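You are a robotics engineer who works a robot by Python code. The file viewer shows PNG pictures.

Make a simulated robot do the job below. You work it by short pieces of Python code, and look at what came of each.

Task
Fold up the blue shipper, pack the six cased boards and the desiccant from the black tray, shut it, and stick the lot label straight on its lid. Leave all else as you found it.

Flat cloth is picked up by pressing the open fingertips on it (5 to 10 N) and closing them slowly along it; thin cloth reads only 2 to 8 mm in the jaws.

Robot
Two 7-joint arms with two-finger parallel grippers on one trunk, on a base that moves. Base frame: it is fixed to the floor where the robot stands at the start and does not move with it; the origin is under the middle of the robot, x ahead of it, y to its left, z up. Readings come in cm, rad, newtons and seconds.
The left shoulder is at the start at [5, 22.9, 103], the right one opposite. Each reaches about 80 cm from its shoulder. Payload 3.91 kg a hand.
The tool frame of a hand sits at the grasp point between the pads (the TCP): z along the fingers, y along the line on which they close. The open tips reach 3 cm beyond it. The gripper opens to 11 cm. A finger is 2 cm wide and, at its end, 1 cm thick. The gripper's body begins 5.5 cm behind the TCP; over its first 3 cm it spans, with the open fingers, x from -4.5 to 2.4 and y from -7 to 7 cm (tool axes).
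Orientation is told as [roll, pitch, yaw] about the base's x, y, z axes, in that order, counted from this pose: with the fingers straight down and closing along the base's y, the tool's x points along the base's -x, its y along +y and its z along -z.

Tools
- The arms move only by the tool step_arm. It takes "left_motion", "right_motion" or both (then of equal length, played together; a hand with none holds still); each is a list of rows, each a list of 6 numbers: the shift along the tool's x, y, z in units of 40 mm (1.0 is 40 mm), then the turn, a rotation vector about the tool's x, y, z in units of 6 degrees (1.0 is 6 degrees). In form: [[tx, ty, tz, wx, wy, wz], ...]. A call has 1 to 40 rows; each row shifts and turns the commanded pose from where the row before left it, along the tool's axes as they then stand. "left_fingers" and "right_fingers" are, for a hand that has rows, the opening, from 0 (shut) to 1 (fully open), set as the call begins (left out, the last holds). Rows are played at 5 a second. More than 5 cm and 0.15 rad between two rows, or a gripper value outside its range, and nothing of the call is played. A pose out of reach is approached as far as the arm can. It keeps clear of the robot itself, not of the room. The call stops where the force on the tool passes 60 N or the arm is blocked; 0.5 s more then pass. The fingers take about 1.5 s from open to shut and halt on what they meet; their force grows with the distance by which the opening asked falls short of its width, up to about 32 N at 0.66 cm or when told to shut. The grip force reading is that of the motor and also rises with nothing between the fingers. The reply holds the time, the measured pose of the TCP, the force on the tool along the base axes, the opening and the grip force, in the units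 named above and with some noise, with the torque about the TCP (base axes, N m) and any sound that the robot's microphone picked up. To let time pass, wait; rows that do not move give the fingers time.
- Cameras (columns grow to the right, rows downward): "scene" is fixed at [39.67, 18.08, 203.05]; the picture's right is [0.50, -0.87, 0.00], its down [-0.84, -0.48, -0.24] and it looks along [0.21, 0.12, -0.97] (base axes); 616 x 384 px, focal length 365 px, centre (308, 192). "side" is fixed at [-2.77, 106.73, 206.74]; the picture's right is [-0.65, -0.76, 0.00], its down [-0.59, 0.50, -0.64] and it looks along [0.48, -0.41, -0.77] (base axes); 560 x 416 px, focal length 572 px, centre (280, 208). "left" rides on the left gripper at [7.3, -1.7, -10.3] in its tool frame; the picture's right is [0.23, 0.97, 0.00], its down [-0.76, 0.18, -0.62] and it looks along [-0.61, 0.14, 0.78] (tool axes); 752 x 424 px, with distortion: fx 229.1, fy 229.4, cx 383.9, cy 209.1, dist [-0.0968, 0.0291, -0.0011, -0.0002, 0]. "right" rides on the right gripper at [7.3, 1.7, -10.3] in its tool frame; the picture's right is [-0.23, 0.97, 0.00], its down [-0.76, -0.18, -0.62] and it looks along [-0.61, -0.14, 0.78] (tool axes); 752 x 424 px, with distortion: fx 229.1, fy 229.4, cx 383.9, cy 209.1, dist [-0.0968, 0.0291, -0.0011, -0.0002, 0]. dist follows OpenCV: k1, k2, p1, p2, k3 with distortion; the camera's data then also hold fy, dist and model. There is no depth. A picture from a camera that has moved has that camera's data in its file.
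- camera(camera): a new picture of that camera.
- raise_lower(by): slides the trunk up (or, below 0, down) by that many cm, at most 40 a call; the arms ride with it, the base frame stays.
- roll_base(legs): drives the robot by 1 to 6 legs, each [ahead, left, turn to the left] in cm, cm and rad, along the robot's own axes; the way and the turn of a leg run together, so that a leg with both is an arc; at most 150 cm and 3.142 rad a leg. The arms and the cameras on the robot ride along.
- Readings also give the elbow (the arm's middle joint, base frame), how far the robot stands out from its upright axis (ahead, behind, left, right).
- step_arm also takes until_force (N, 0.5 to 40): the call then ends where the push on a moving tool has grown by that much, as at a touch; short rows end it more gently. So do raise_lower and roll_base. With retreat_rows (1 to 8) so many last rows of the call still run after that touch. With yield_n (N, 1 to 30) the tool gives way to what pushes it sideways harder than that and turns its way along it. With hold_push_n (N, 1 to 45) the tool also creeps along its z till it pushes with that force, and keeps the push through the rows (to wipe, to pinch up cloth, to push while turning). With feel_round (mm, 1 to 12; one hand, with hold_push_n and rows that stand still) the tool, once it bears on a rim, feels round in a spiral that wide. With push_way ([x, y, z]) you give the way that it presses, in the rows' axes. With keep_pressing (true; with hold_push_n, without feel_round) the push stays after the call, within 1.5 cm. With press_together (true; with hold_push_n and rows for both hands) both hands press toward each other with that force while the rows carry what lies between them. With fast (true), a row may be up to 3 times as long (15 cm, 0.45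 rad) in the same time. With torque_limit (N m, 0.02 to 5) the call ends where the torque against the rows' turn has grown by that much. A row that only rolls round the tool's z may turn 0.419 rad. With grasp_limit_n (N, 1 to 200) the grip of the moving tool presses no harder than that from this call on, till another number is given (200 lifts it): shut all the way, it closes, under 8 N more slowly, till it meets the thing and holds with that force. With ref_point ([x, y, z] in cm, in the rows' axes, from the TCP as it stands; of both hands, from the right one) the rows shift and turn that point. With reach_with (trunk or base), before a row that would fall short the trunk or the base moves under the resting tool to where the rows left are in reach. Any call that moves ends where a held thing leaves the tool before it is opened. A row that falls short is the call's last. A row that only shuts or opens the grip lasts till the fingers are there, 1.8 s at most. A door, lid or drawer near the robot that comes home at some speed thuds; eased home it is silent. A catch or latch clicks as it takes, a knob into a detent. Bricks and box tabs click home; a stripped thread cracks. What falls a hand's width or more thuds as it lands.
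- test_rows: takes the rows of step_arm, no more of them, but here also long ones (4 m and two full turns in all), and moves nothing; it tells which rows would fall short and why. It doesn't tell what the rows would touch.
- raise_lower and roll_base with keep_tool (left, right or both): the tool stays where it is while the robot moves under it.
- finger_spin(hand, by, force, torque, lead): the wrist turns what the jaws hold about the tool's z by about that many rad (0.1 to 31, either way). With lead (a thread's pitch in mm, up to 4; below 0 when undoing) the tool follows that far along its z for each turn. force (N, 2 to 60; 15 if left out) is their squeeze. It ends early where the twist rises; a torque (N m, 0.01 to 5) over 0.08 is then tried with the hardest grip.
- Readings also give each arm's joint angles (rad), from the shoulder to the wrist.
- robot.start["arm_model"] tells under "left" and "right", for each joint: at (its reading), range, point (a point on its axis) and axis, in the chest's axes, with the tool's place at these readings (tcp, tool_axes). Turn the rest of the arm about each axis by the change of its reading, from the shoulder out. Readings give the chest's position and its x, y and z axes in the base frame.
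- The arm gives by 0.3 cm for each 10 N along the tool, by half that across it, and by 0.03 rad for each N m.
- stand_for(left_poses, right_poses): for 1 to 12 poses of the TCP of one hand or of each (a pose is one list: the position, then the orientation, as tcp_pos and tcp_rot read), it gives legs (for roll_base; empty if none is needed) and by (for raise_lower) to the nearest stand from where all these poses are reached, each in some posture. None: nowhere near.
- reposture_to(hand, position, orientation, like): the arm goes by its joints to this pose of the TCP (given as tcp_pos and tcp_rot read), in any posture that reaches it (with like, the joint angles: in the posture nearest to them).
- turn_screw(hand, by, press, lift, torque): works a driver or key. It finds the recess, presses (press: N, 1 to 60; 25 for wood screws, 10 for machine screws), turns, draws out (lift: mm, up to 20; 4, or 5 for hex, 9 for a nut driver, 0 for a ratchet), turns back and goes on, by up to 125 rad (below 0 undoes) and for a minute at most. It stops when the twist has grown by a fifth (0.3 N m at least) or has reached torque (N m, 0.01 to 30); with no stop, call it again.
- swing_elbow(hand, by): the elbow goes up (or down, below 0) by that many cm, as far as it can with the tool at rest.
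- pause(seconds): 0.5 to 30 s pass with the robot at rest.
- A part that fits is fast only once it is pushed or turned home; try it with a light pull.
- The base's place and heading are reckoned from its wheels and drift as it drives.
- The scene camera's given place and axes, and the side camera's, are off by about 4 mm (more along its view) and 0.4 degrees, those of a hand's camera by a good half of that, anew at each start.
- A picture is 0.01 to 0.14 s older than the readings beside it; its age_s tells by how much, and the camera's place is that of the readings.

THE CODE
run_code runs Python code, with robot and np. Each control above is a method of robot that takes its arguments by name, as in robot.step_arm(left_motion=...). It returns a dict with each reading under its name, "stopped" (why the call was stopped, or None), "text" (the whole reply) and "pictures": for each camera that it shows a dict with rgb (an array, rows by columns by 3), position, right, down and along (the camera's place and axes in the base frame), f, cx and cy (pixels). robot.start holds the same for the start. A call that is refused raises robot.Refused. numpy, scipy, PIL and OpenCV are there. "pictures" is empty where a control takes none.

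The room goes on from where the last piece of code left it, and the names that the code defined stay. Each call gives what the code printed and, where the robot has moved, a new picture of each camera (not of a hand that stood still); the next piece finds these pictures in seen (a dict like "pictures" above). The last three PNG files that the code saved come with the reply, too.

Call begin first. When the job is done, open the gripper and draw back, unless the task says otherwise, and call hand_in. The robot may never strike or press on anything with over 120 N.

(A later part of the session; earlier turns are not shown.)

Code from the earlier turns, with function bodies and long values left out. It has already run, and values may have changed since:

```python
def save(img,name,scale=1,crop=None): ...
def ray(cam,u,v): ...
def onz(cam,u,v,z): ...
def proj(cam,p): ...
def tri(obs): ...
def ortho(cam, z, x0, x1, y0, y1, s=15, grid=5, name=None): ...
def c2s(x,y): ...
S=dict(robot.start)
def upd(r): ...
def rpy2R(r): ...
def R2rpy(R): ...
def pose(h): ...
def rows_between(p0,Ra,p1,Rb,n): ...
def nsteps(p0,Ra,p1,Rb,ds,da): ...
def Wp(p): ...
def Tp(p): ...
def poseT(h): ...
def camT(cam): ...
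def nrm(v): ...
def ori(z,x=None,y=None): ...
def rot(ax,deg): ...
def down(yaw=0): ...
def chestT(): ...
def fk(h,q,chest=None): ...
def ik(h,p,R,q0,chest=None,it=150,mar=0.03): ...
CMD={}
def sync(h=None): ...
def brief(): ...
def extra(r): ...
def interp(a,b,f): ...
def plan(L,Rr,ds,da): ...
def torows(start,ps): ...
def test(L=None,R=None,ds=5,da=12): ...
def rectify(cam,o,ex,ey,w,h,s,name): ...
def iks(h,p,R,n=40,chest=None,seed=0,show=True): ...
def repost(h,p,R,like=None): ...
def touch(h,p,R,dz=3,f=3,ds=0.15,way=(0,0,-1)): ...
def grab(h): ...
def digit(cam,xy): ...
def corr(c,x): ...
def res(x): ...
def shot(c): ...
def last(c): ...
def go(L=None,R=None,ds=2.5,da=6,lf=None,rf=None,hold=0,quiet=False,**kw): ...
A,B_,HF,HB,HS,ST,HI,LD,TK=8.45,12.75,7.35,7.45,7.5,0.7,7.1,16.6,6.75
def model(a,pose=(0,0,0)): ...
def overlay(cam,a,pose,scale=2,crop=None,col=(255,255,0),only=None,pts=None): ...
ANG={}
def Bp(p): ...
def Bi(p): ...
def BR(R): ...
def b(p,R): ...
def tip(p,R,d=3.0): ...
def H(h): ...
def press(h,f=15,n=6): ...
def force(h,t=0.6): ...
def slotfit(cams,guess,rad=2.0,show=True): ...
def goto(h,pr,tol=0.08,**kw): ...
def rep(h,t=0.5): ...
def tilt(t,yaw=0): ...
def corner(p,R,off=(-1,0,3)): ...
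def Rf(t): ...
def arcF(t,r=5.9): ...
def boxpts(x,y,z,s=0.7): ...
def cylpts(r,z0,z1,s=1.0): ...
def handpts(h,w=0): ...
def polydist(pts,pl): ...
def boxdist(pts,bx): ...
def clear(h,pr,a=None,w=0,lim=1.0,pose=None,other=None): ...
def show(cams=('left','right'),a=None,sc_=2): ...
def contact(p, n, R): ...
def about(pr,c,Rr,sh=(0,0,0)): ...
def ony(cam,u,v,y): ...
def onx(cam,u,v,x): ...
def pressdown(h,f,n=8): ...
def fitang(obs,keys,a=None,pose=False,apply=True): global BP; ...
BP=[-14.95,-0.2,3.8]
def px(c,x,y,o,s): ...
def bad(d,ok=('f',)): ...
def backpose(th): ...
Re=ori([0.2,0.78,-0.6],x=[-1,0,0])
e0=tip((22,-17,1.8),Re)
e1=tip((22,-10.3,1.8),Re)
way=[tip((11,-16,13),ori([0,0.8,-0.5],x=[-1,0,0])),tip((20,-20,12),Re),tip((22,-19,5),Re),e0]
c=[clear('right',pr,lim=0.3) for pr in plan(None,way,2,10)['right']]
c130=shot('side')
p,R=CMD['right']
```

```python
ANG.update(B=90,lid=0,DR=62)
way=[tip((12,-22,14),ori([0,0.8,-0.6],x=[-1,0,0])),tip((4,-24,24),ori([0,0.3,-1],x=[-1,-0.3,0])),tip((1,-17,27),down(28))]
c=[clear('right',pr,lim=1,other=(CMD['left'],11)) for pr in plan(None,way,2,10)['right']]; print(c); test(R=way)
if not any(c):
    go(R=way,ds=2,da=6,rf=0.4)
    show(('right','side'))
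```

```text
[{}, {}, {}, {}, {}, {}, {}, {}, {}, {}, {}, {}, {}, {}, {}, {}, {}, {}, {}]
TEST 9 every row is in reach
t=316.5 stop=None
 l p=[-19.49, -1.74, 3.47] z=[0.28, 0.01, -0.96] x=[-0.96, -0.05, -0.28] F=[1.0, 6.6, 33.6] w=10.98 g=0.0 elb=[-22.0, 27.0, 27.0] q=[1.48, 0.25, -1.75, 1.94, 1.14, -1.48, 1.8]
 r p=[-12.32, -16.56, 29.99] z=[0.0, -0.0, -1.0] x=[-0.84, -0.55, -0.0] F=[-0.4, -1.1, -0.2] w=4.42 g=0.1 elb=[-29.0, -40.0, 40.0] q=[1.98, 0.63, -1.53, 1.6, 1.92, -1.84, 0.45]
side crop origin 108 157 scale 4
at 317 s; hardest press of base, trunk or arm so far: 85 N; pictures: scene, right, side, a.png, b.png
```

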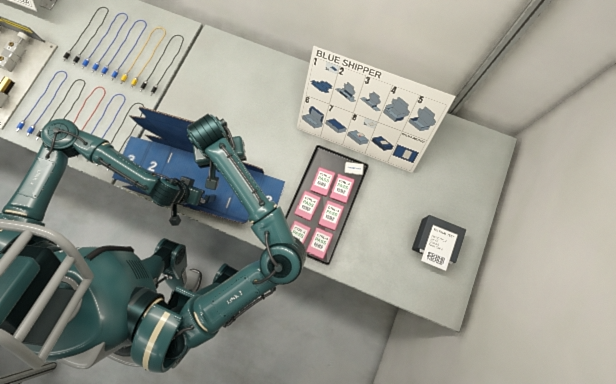

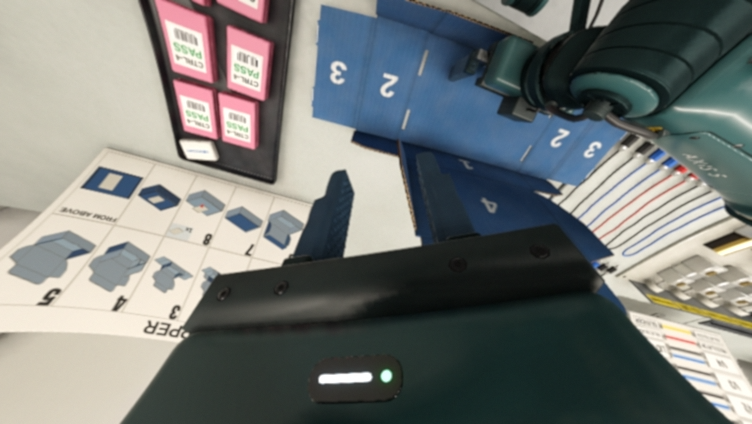

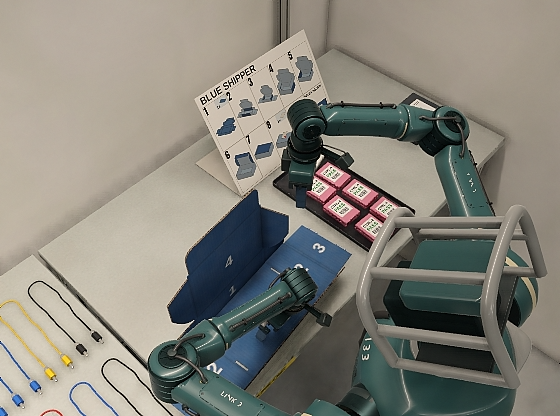

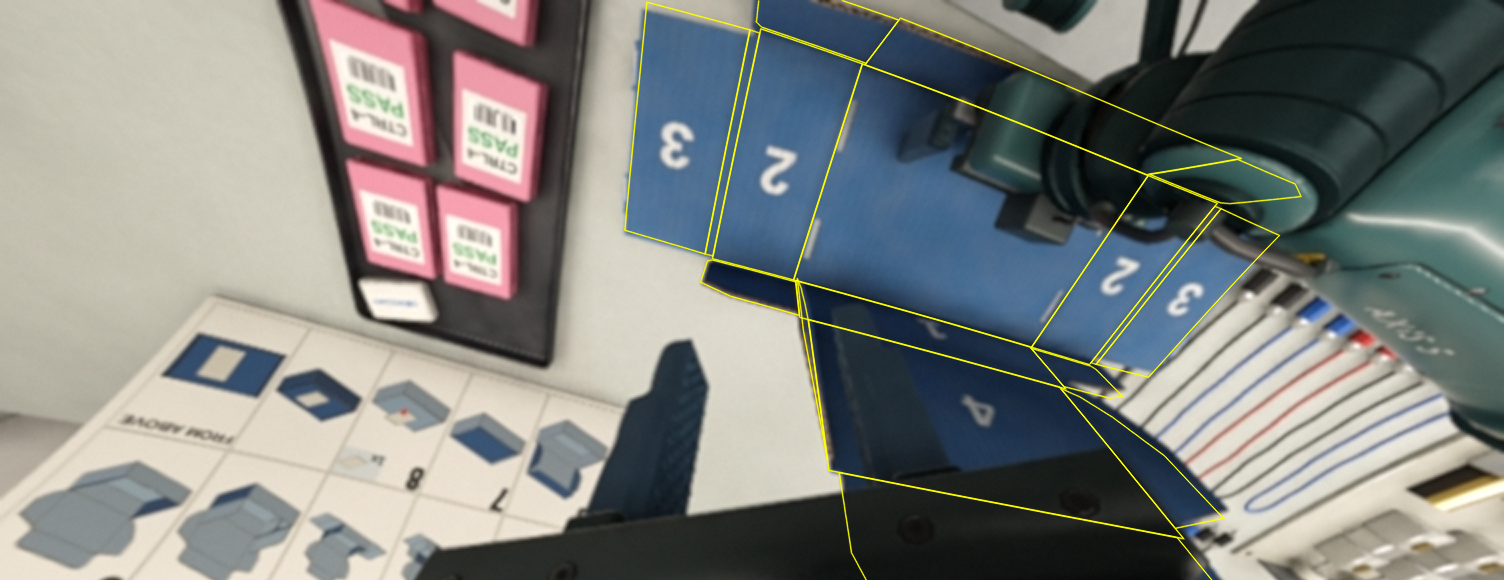

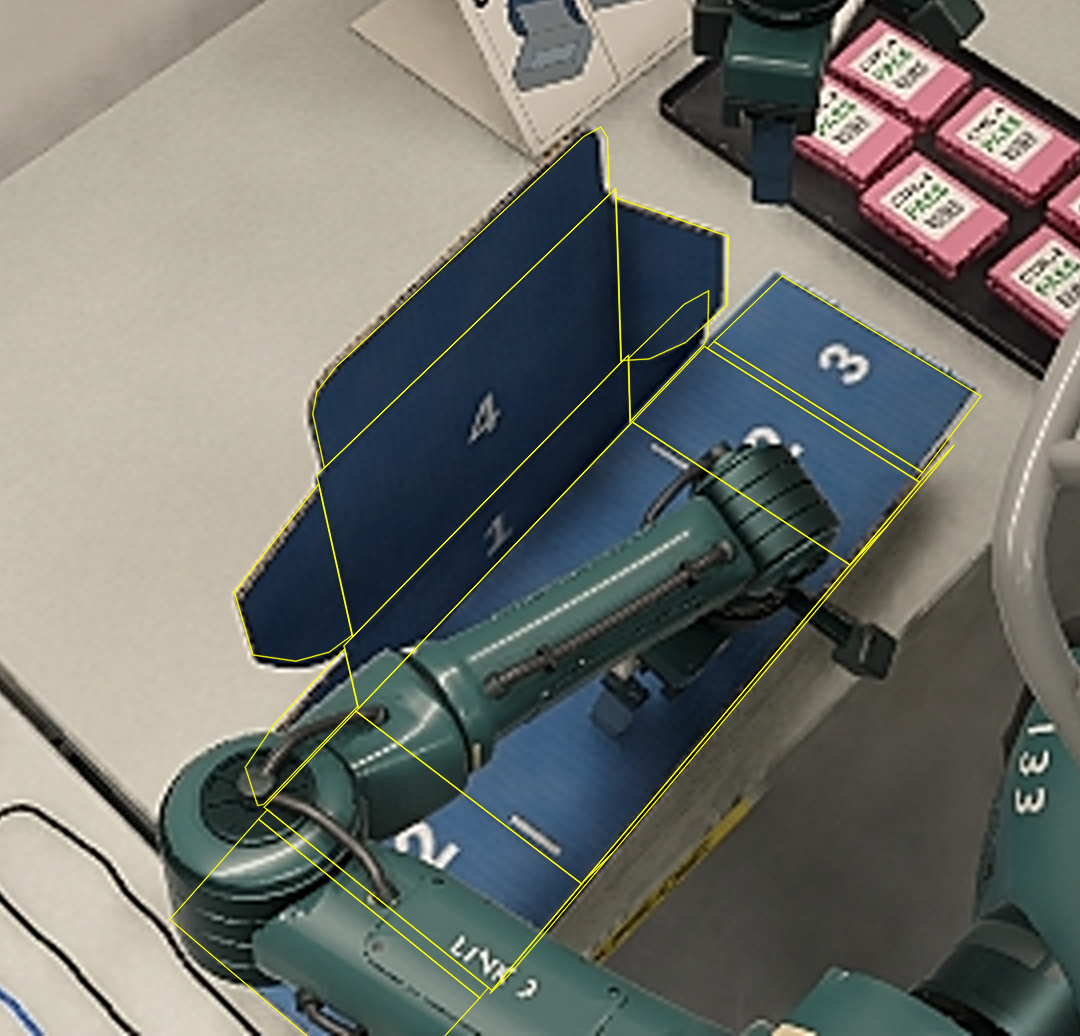

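```python
def dustpose(s,phi,w=4.6,zt=18.0,a=None):
    # s=+1 left, -1 right; the tool comes from the tuck side, along the crease
    n='DL' if s>0 else 'DR'; aa={**ANG,**(a or {}),n:phi}; M=model(aa,BP)[1][n]
    p=(M@np.array([A+zt,s*(11.85+w),0,1]))[:3]; R=ori(-M[:3,0],x=s*M[:3,1]); return (p-3*R[:,2],R)
for phi in(62,30,0,-42): print(phi,clear('right',dustpose(-1,phi),{'DR':phi},w=0.3,lim=0.5,other=(CMD['left'],11)))
d0=dustpose(-1,62); up=(d0[0]+[0,0,5.5],d0[1]); print(clear('right',up,w=3,lim=0.5),clear('right',d0,w=3,lim=0.5))
test(R=[up,d0]+[dustpose(-1,p) for p in (40,20,0,-20,-42)])
r=go(R=[up,d0],ds=1.2,rf=0.27,quiet=True)
go(R=CMD['right'],rf=0,hold=4,quiet=True)
for a0,a1 in((62,25),(25,0),(0,-20),(-20,-32),(-32,-43)):
    r=go(R=[dustpose(-1,p) for p in np.linspace(a0,a1,5)[1:]],ds=0.8,da=4,quiet=True,torque_limit=0.35); F=force('right',0.8); print(a1,np.round(F,1),S['right_moment'],S['right_grip_width'])
    if r['stopped'] or r['short']: break
```

```text
62 {'f+/DR': -0.0, 'f-/DR': 0.0, 'body/T': 0.3}
30 {'f+/DR': -0.0, 'f-/DR': -0.0, 'body/T': 0.5}
0 {'f+/DR': -0.0, 'f-/DR': -0.0, 'body/T': 0.5}
-42 {'f+/DR': -0.0, 'f-/DR': -0.0, 'body/T': 0.4}
{} {'body/T': 0.3}
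TEST 14 every row is in reach
25 [-1.3 -3.7 -1.3] [0.04, 0.17, -0.12] 0.23
0 [ 0.8 -5.   0.4] [0.08, 0.05, -0.08] 0.21
-20 [ 0.2 -4.5 -0.3] [0.07, -0.06, -0.02] 0.21
-32 [ 0.5 -3.3 -0.6] [0.12, -0.06, 0.02] 0.22
-43 [ 2.5 -3.8  0.1] [0.09, -0.12, 0.04] 0.24
at 334 s; hardest press of base, trunk or arm so far: 85 N; pictures: scene, right, side
```

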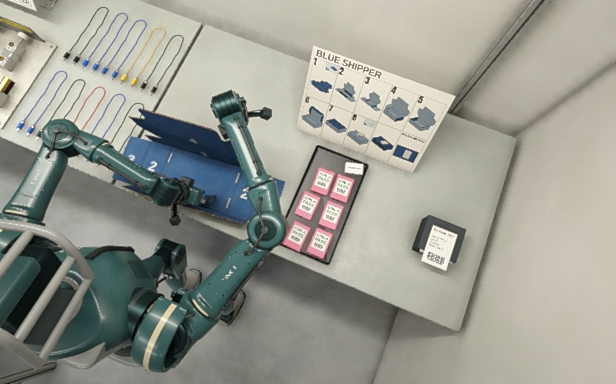

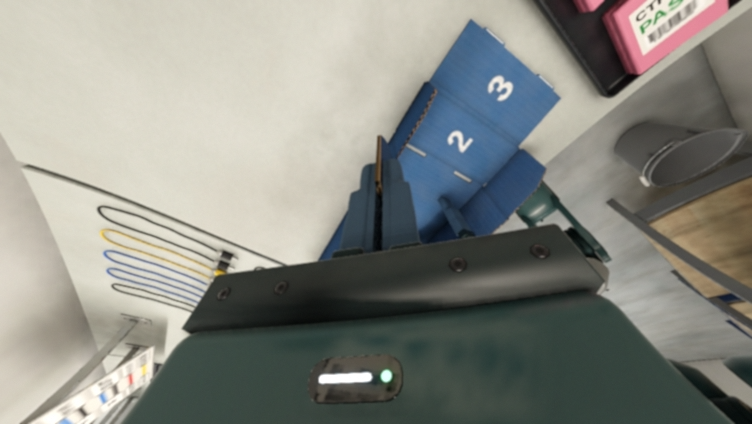

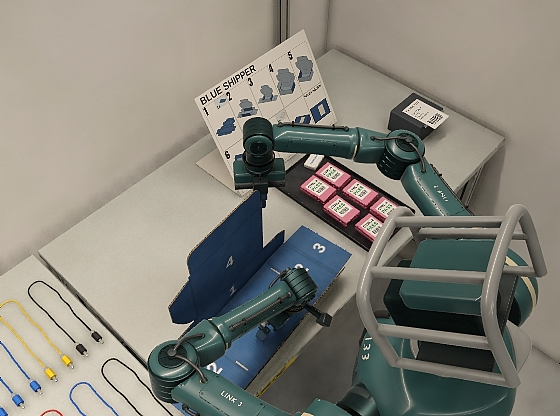

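```python
go(R=[dustpose(-1,p) for p in (-47,-52)],ds=0.8,da=4,quiet=True,torque_limit=0.35,hold=3)
go(R=[dustpose(-1,p) for p in (-42,-32,-22,-12)],ds=0.8,da=4,quiet=True)
go(R=CMD['right'],rf=0.4,hold=4,quiet=True)
ANG['DR']=-12
show(('right',))
p,R=CMD['right']; go(R=[(p+[0,0,6.5],R)],ds=1.5,quiet=True)
way=[tip((4,-24,25),down(60)),tip((0,-24,20),down(30))]
c=[clear('right',pr,lim=1,w=4.4,other=(CMD['left'],11)) for pr in plan(None,way,2,10)['right']]; print(c)
go(R=way,rf=0.4)
cr=shot('right'); save(overlay(cr,ANG,BP,2,(0,0,752,290)),'b.png')
```

```text
[{}, {}, {}, {}, {}, {}, {}, {}, {}]
t=344.7 stop=None
 l p=[-19.44, -1.66, 3.36] z=[0.28, 0.01, -0.96] x=[-0.96, -0.04, -0.28] F=[1.4, 4.6, 34.3] w=10.98 g=0.4 elb=[-22.0, 27.0, 26.0] q=[1.49, 0.25, -1.74, 1.95, 1.16, -1.48, 1.79]
 r p=[-12.77, -23.66, 22.96] z=[0.0, -0.01, -1.0] x=[-0.82, -0.57, 0.0] F=[0.2, 0.5, 0.1] w=4.38 g=0.0 elb=[-32.0, -45.0, 37.0] q=[1.94, 0.85, -1.64, 1.75, 1.84, -1.73, 0.3]
at 345 s; hardest press of base, trunk or arm so far: 85 N; pictures: scene, right, side, a.png, b.png
```

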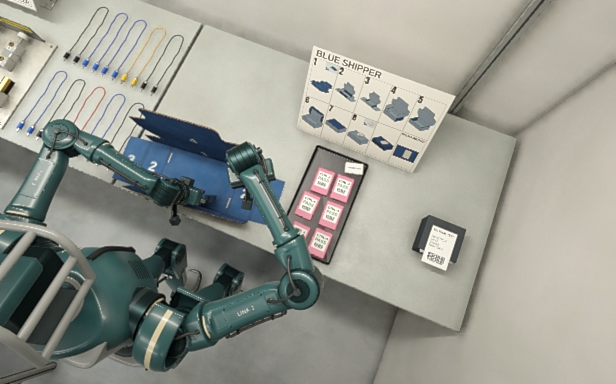

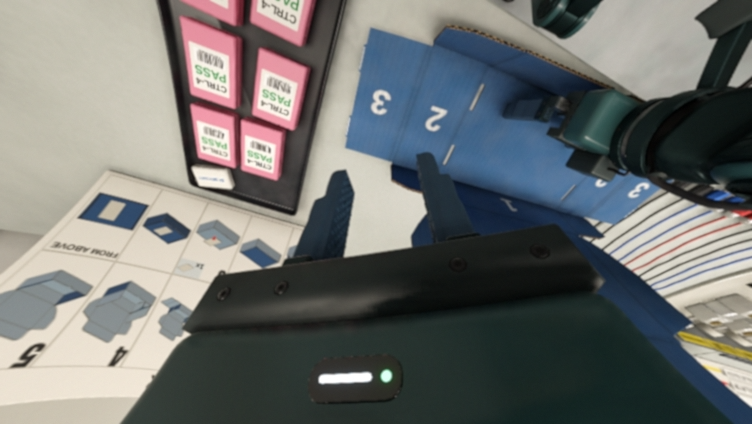

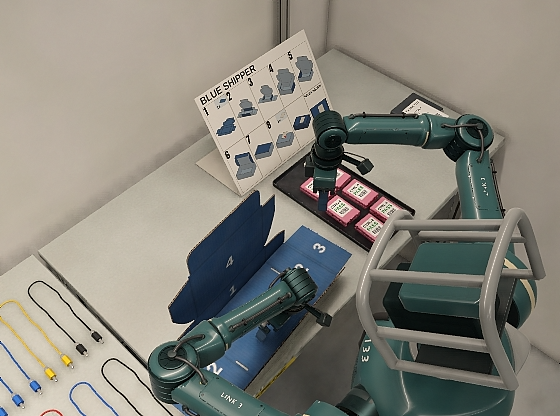

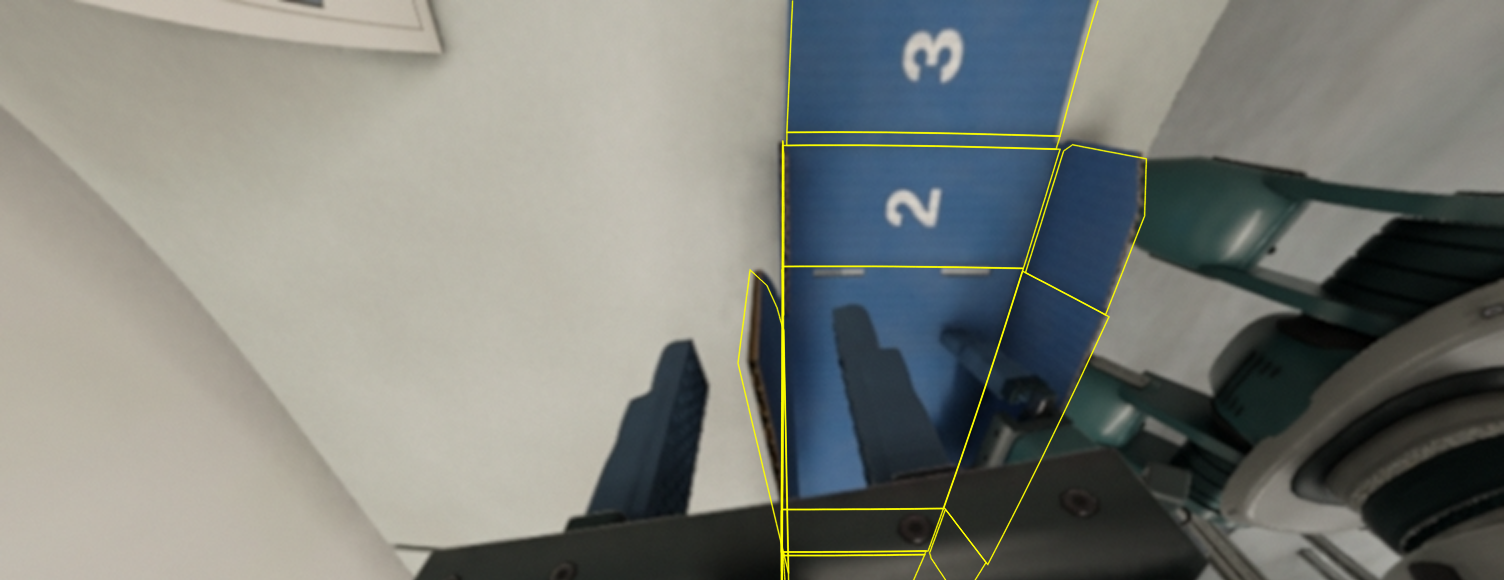

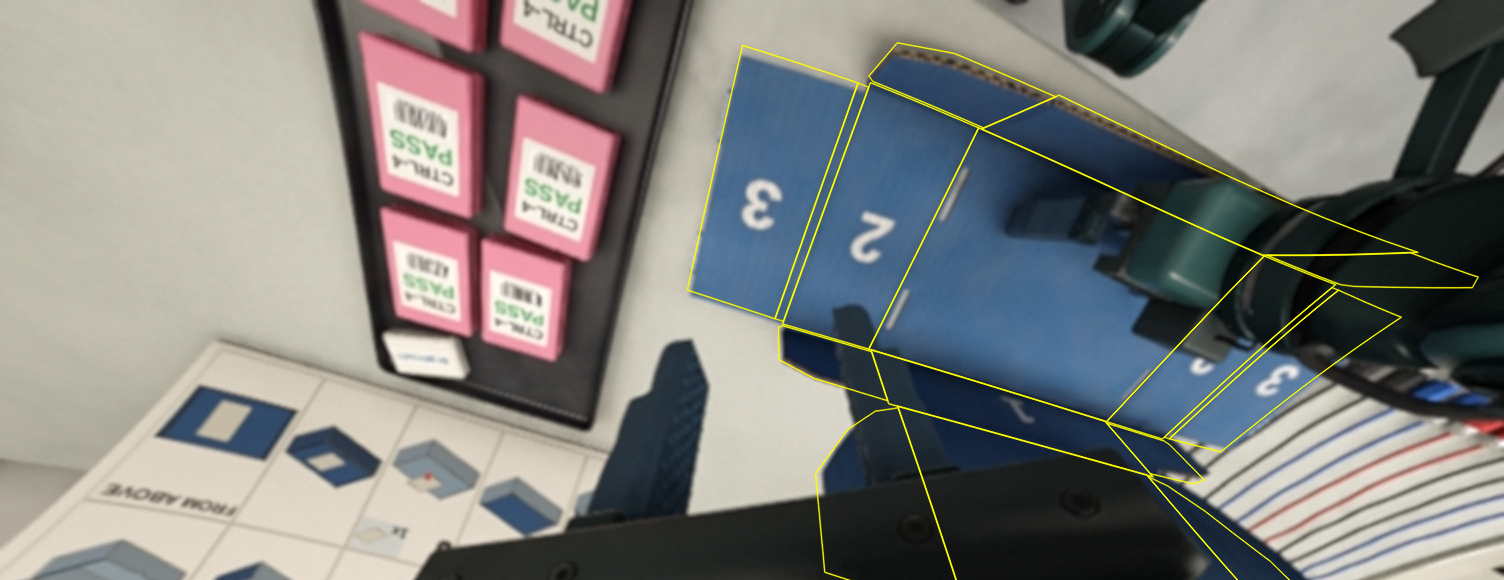

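```python
ANG.update(DR=-8,F=75)
def earpose(s,sx,phi,r=6.2,z=2.8,gap=0.0):
    t=np.radians(phi); d=np.array([-sx*np.sin(t),s*np.cos(t),0]); n=np.array([-sx*np.cos(t),-s*np.sin(t),0])
    xz=np.interp(phi,[0,60,130],[-0.1,0.05,0.22]) if sx>0 else np.interp(phi,[0,60,130],[0.15,0.1,0.05])
    R=ori([xz,-s*0.74,-0.67],x=[-1,0,0])
    return contact(np.array([sx*A,s*12.55,z])+r*d-(0.15+gap)*n,n,R)
def check(h,way,a=None,w=0,lim=0.5,ow=11,ok=()):
    oh='left' if h=='right' else 'right'; out={}
    for pr in next(iter(plan(*( (way,None) if h=='left' else (None,way)),1.5,8).values())):
        for k,v in clear(h,pr,a,w,lim,other=(CMD[oh],ow)).items():
            if not any(o in k for o in ok): out[k]=min(v,out.get(k,9))
    print('check',out); return out
e0=earpose(-1,1,0,gap=1.0)
way=[(e0[0]+[-3,-7,10],e0[1]),(e0[0]+[0,-4,3],e0[1]),e0]
c=check('right',way)
for phi in(10,40,70,100,120,135): print(phi,clear('right',earpose(-1,1,phi),{'BR':phi},lim=0.6,other=(CMD['left'],11)))
test(R=way+[earpose(-1,1,p) for p in(10,40,70,100,120,135)])
```

```text
check {}
10 {'f+/BR': -0.0, 'f-/BR': 0.1}
40 {'f+/BR': 0.0, 'f-/BR': 0.4}
70 {'f+/BR': 0.0}
100 {'f+/BR': -0.0}
120 {'f+/BR': 0.0, 'f-/BR': 0.6}
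135 {'f+/BR': 0.0, 'f-/BR': 0.5}
TEST 14 every row is in reach
at 345 s; hardest press of base, trunk or arm so far: 85 N; pictures: scene, side
```

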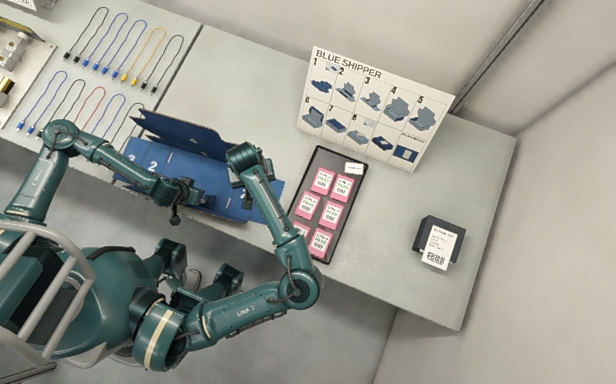

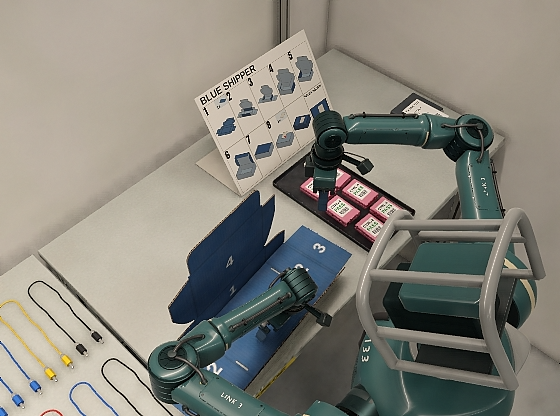

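```python
r=go(R=way,ds=1.5,rf=0,quiet=True)
def ear(h,s,sx,a0,a1,**k):
    for p0,p1 in zip(np.linspace(a0,a1,4)[:-1],np.linspace(a0,a1,4)[1:]):
        r=go(**{H(h):[earpose(s,sx,p,**k) for p in np.linspace(p0,p1,6)[1:]]},ds=1,da=4,quiet=True,until_force=8); rep(h)
        if r['stopped'] or r['short']: return False
    go(**{H(h):[earpose(s,sx,p,**k) for p in (120,105,90,78)]},ds=1,da=4,quiet=True); return True
if not(r['stopped'] or r['short']) and ear('right',-1,1,0,132):
    go(R=[tip((2,-19,10),ori([0.1,0.5,-0.8],x=[-1,0,0])),tip((0,-20,14),down(80))],quiet=True,rf=0.7)
    ANG['BR']=92; show(('right',))
```

```text
tip [  5.28 -17.95   2.77] F [ 3.8 -0.2  1.2]
  tip [  2.22 -13.77   2.74] F [1.4 0.  0.1]
  tip [ 2.99 -9.23  2.77] F [-1.2 -0.5  0.4]
at 365 s; hardest press of base, trunk or arm so far: 85 N; pictures: scene, right, side, a.png
```

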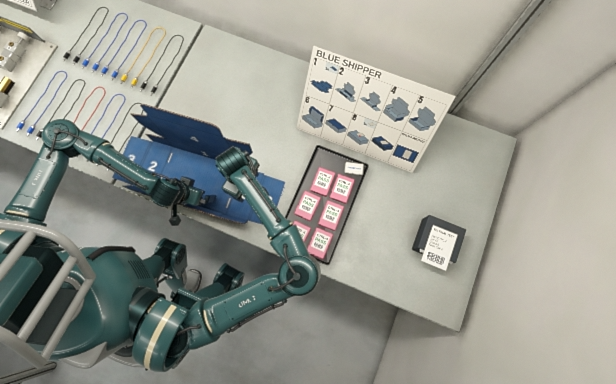

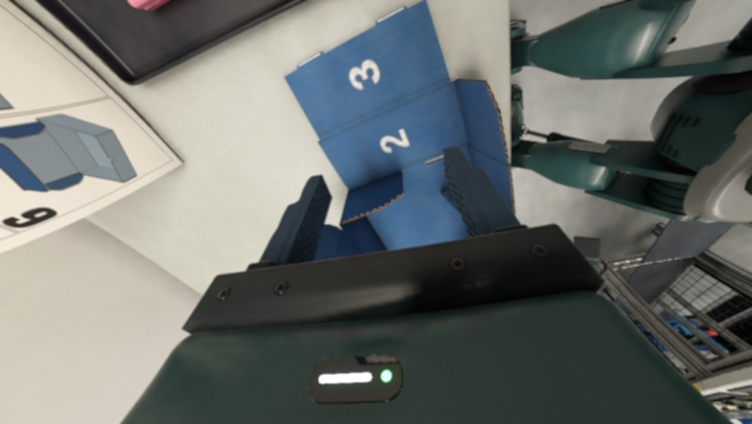

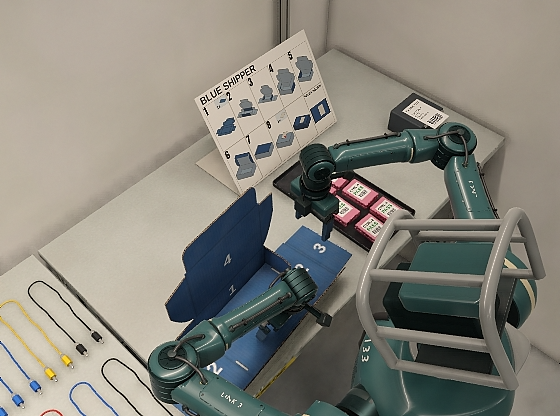

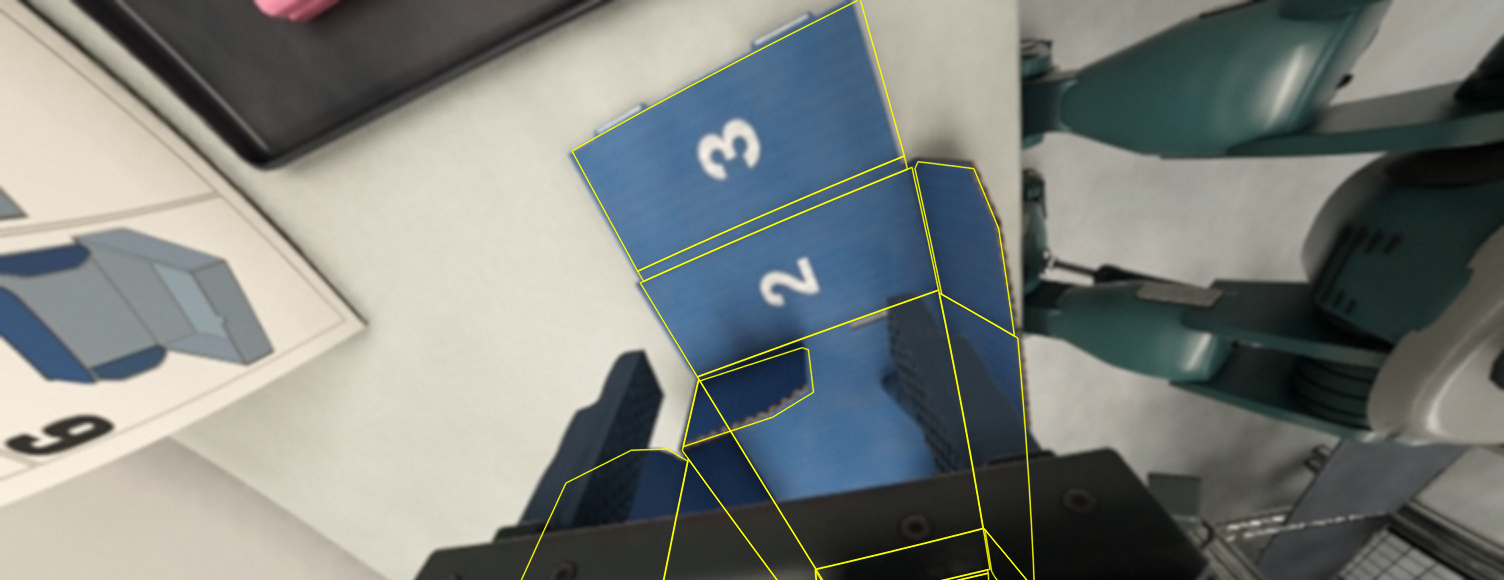

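```python
ANG['BR']=89
p,R=CMD['left']
go(L=[(p+[-0.5,0,2],R),(p+[-2.5,0,10],R),tip((-12,16,12),tilt(15))],ds=2,quiet=True)
holdR=tip((1.3,-3.3,0.7),down())
way=[tip((0,-8,12),down(10)),tip((1.3,-3.3,10),down()),holdR]
c=check('right',way,w=11,ok=('floor',))
if not c:
    go(R=way,rf=1,quiet=True); pressdown('right',25)
cl=shot('left');cr=shot('right'); print(slotfit([cl,cr],BP)); show(('left','right')); brief()
```

```text
!! left hand out of reach, approached as far as the arm can: row 16 (row 16: joint 4 at its end (1 is at the shoulder); short by 1.1 cm and 0.0 rad)
check {}
slots 3 [-15.36   0.04   5.37] res 0.1
[np.float64(-15.358796775849843), np.float64(0.03707831404721751), np.float64(5.373393621830102)]
t=375.2 stop=None
 l p=[-27.91, 12.32, 13.22] z=[0.24, 0.02, -0.97] x=[-0.97, -0.07, -0.24] F=[0.1, 0.3, 0.3] w=10.98 g=0.1 elb=[-28.0, 42.0, 32.0] q=[1.66, 0.75, -1.54, 2.51, 1.44, -1.64, 1.83]
 r p=[-13.25, -3.11, 3.28] z=[0.0, -0.0, -1.0] x=[-1.0, -0.09, -0.0] F=[-3.4, -4.5, 26.1] w=10.96 g=0.0 elb=[-23.0, -31.0, 29.0] q=[1.59, 0.29, -1.82, 1.61, 1.58, -1.33, 1.23]
at 375 s; hardest press of base, trunk or arm so far: 85 N; pictures: scene, right, left, side, a.png, b.png
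```

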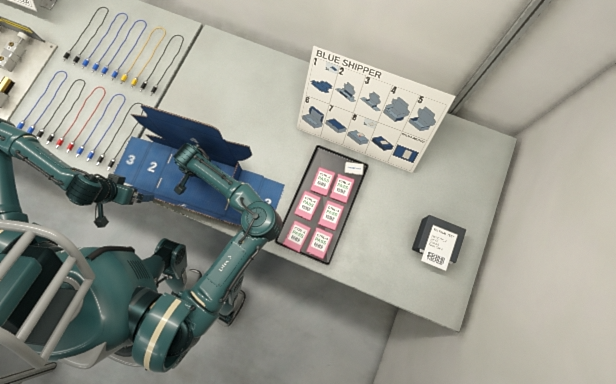

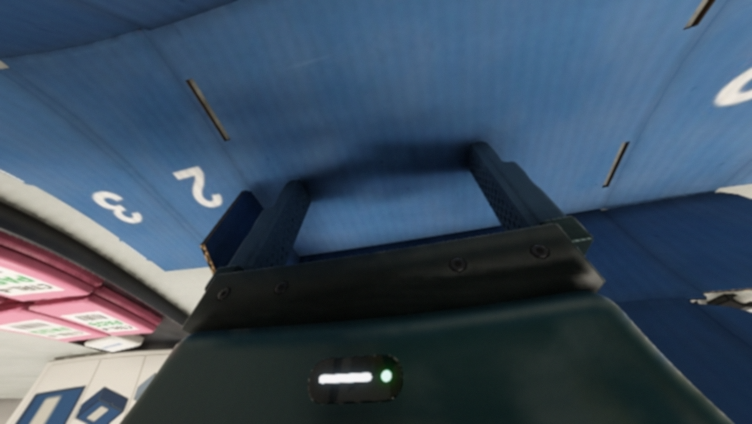

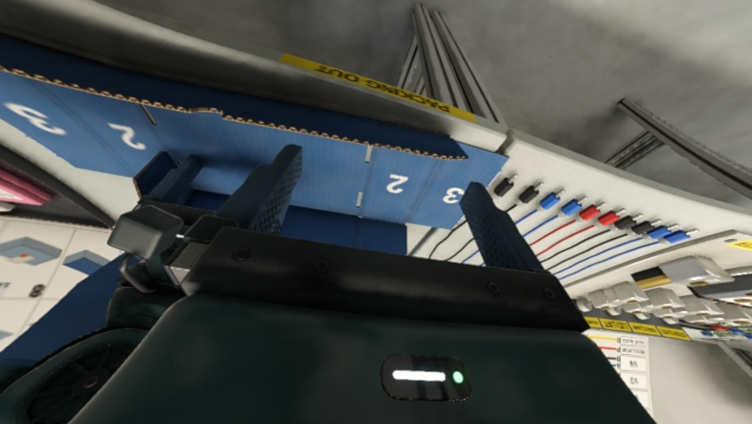

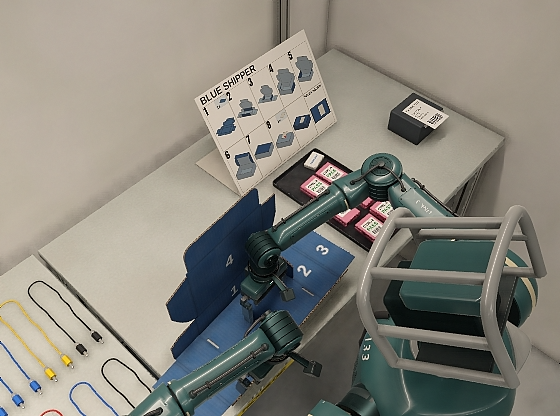

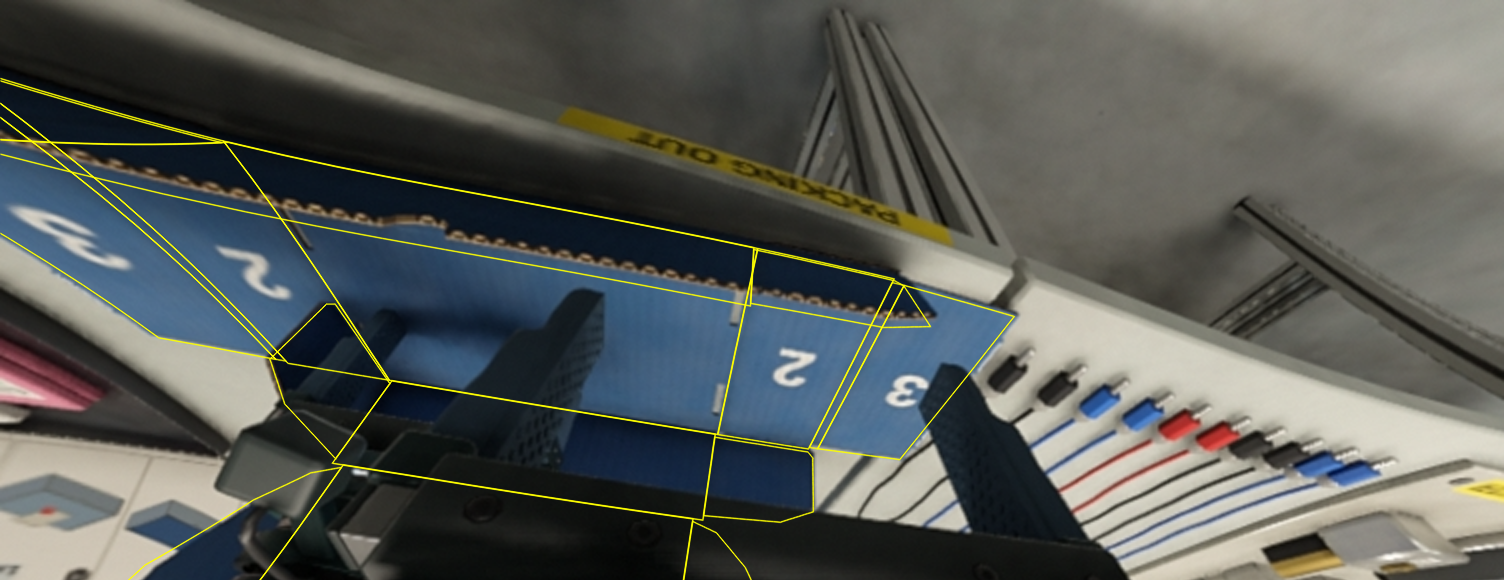

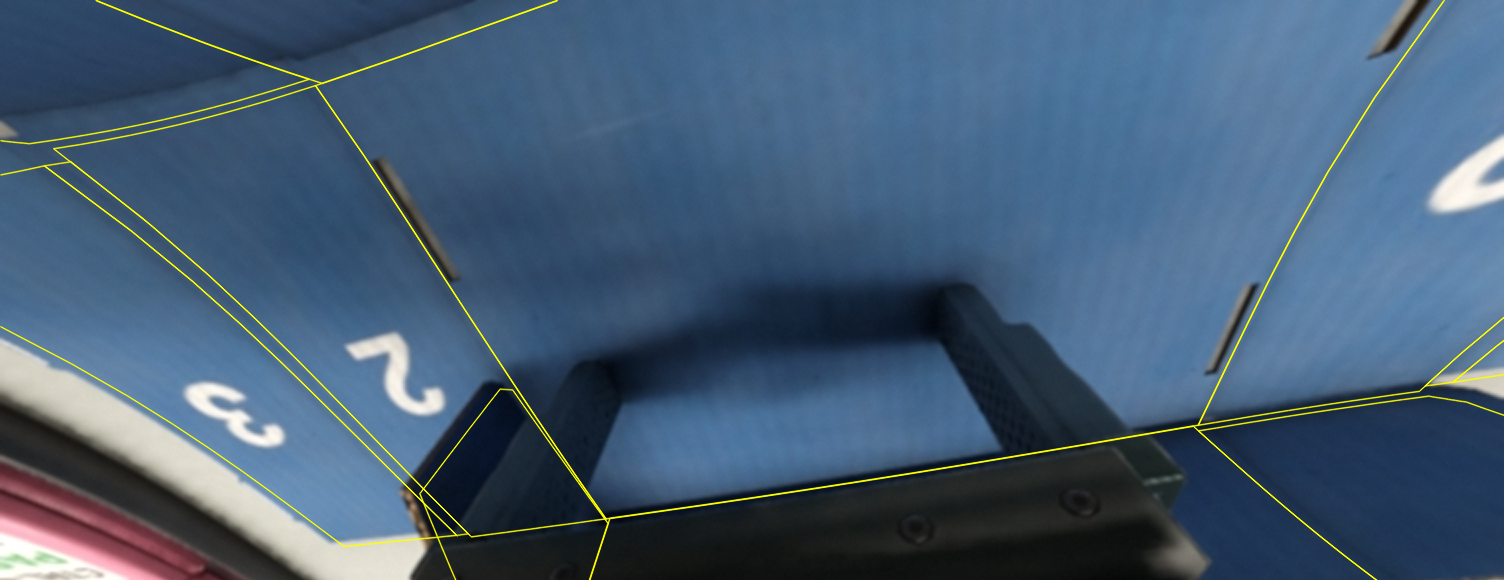

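```python
BP=[-15.35,0.04,5.4]; ANG.update(F=72,BR=87)
def frontpose(th,y=8.5,r=5.8,gap=0,s=1):
    t=np.radians(th); e=np.array([-np.cos(t),0,np.sin(t)]); n=np.array([np.sin(t),0,np.cos(t)])
    R=ori([np.interp(th,[60,100,130],[0.3,0.22,0.22]),-s*0.3,-0.9],x=[-1,0,0])
    return contact(np.array([-A,y,0.15])+r*e-(0.15+gap)*n,n,R)
f0=frontpose(70,gap=1.2)
way=[(f0[0]+[-0.5,0,5],f0[1]),f0]
c=check('left',way)
for th in(80,100,120,131): print(th,clear('left',frontpose(th),{'F':th},lim=0.6,other=(CMD['right'],11)),clear('right',CMD['right'],{'F':th},w=11,lim=0.6))
test(L=way+[frontpose(t) for t in(80,100,120,131)])
```

```text
check {}
80 {'f+/F': 0.1, 'f-/F': -0.0} {'f+/floor': -0.0, 'f-/floor': -0.0}
100 {'f+/F': 0.0, 'f-/F': 0.1} {'f+/floor': -0.0, 'f-/floor': -0.0}
120 {'f+/F': 0.0, 'f-/F': 0.2} {'f+/floor': -0.0, 'f-/floor': -0.0}
131 {'f+/F': 0.0, 'f-/F': 0.2} {'f+/floor': -0.0, 'f-/floor': -0.0}
TEST 8 left hand would fall short: row 1, 2, 3, 4, 5 (row 1: joint 4 at its end (1 is at the shoulder); short by 2.3 cm and 0.157 rad; another posture of the arm reaches the last pose; with reach_with the robot looks for a place from which the rows are in reach)
at 375 s; hardest press of base, trunk or arm so far: 85 N; pictures: scene, side
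```

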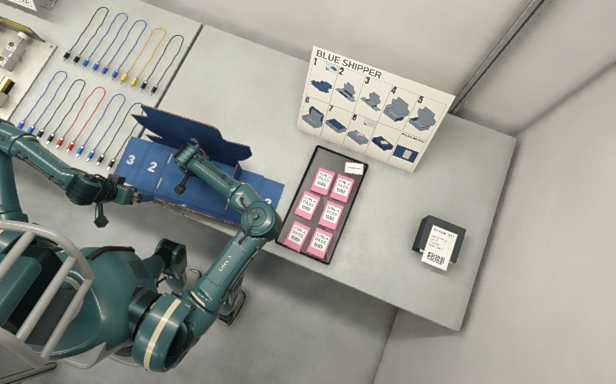

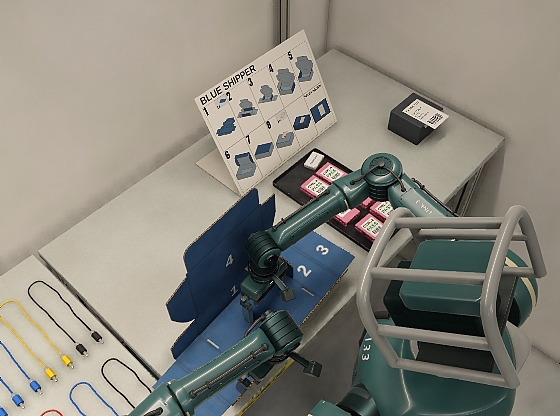

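```python
def frontpose(th,y=8.5,r=5.8,gap=0,s=1):
    t=np.radians(th); e=np.array([-np.cos(t),0,np.sin(t)]); n=np.array([np.sin(t),0,np.cos(t)])
    R=ori([np.interp(th,[70,100,130],[0.03,0.1,0.2]),-s*0.2,-0.95],x=[-1,0,0])
    return contact(np.array([-A,y,0.15])+r*e-(0.15+gap)*n,n,R)
f0=frontpose(70,gap=1.2)
way=[(f0[0]+[0,0,4.5],f0[1]),f0]
c=check('left',way)
for th in(80,100,120,131): print(th,clear('left',frontpose(th),{'F':th},lim=0.6,other=(CMD['right'],11)))
out=plan(way+[frontpose(t) for t in(80,100,120,131)],None,5,12); t_=robot.test_rows(left_motion=torows(CMD['left'],out['left']))['text']; print(t_)
if not c and 'every row' in t_:
    go(L=CMD['left'],lf=0,hold=5,quiet=True)
    go(L=way,ds=1.2,quiet=True)
    for a0,a1 in((70,100),(100,120),(120,131)):
        r=go(L=[frontpose(t) for t in np.linspace(a0,a1,4)[1:]],ds=0.8,da=3,quiet=True,until_force=12); rep('left')
        if r['stopped']: break
    go(L=[frontpose(t) for t in (120,105,90,80)],ds=1,quiet=True)
    go(L=[tip((-9,11,13),down(-10)),tip((-6,15,14),down(-75))],quiet=True,lf=0.7)
    ANG['F']=92; show(('left',))
```

```text
check {}
80 {'f+/F': 0.1, 'f-/F': 0.1, 'hands': 3.2}
100 {'f+/F': 0.0, 'f-/F': 0.0, 'hands': 3.2}
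120 {'f+/F': 0.0, 'f-/F': 0.1, 'hands': 3.2}
131 {'f+/F': 0.0, 'f-/F': 0.1, 'hands': 3.1}
every row is in reach
  tip [-8.63  8.76  6.11] F [-1.4  0.5  0.5]
  tip [-6.53  8.85  5.89] F [-2.8 -1.1  0.1]
  tip [-5.36  8.64  5.17] F [-3.9 -0.2  0.9]
at 392 s; hardest press of base, trunk or arm so far: 85 N; pictures: scene, left, side, a.png
```

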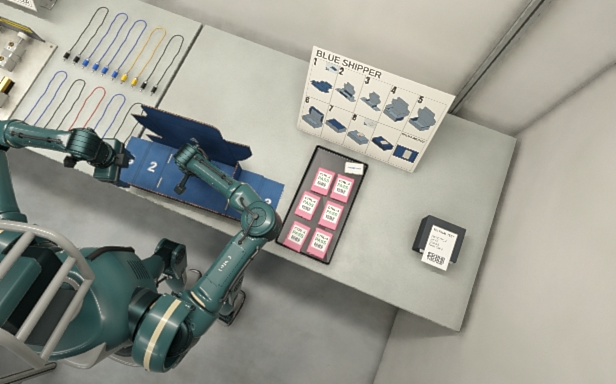

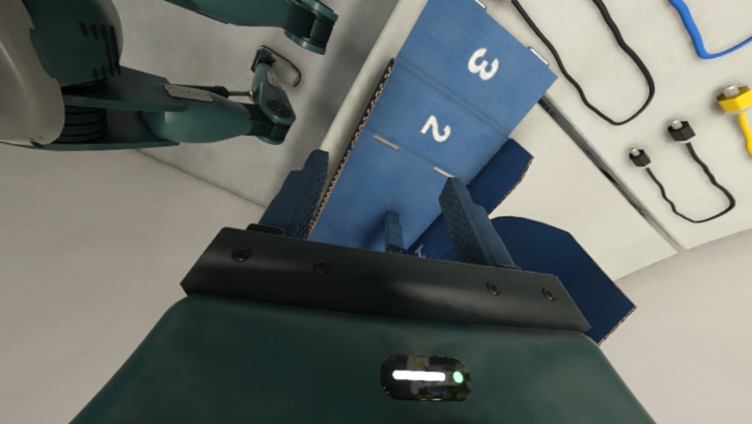

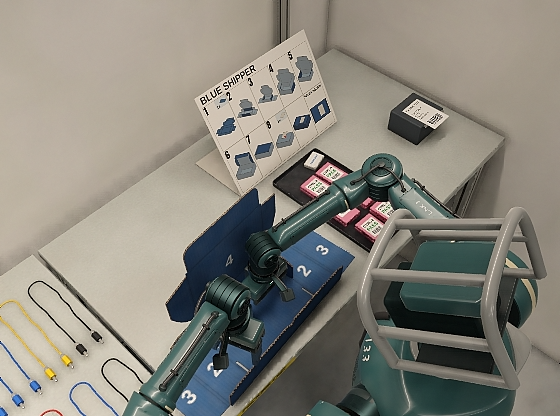

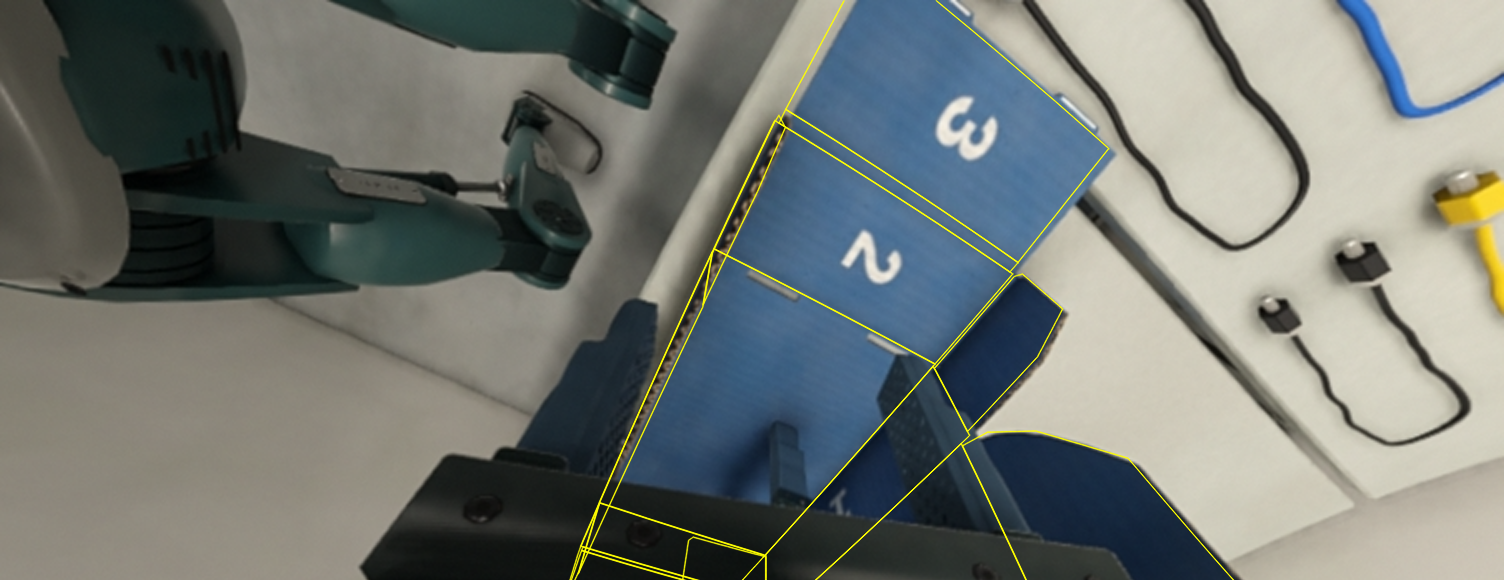

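```python
BP=[-15.2,0.08,5.3]; ANG.update(F=91)
def reach(h,way):
    out=plan(*((way,None) if h=='left' else (None,way)),5,12)[h]
    t=robot.test_rows(**{h+'_motion':torows(CMD[h],out[:40])})['text']
    if 'every row' not in t: print(t)
    return 'every row' in t
e0=earpose(1,1,0,gap=1.0)
way=[(e0[0]+[-5,8,10],e0[1]),(e0[0]+[0,4,3],e0[1]),e0]
c=check('left',way)
for phi in(10,40,70,100,120,136): print(phi,bad(clear('left',earpose(1,1,phi),{'BL':phi},lim=0.6,other=(CMD['right'],11))),bad(clear('left',earpose(1,-1,phi),{'FL':phi,'BL':92},lim=0.6,other=(CMD['right'],11))))
if not c and reach('left',way+[earpose(1,1,p) for p in(10,40,70,100,135)]):
    r=go(L=way,ds=1.5,lf=0,quiet=True)
    if not(r['stopped'] or r['short']) and ear('left',1,1,0,136):
        ANG['BL']=93
        f0=earpose(1,-1,0,gap=1.2)
        way=[tip((1,22,9),f0[1]),tip((-5,24,10),f0[1]),(f0[0]+[0,4,6],f0[1]),(f0[0]+[0,2.5,2],f0[1]),f0]
        c=check('left',way)
        if not c and reach('left',way+[earpose(1,-1,p) for p in(10,40,70,100,135)]):
            r=go(L=way,ds=1.5,quiet=True)
            if not(r['stopped'] or r['short']) and ear('left',1,-1,0,136):
                ANG['FL']=93
                go(L=[tip((-2,19,10),ori([0.1,-0.5,-0.8],x=[-1,0,0])),tip((-1,15,14),down(-85))],quiet=True,lf=1)
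show(('left',))
```

```text
check {}
10 {} {}
40 {} {}
70 {} {}
100 {} {}
120 {} {}
136 {} {}
  tip [ 4.96 17.99  2.93] F [0.9 0.3 0.7]
  tip [ 2.15 13.67  2.97] F [-0.1  0.1 -0.2]
  tip [3.36 9.23 2.98] F [-1.5  0.6  1. ]
check {}
  tip [-4.88 17.97  2.89] F [-1.5  0.4 -0.8]
  tip [-2.34 13.68  3.05] F [-0.2  1.  -0.2]
  tip [-3.09  9.38  2.87] F [1.2 0.9 0.3]
at 430 s; hardest press of base, trunk or arm so far: 85 N; pictures: scene, left, side, a.png
```

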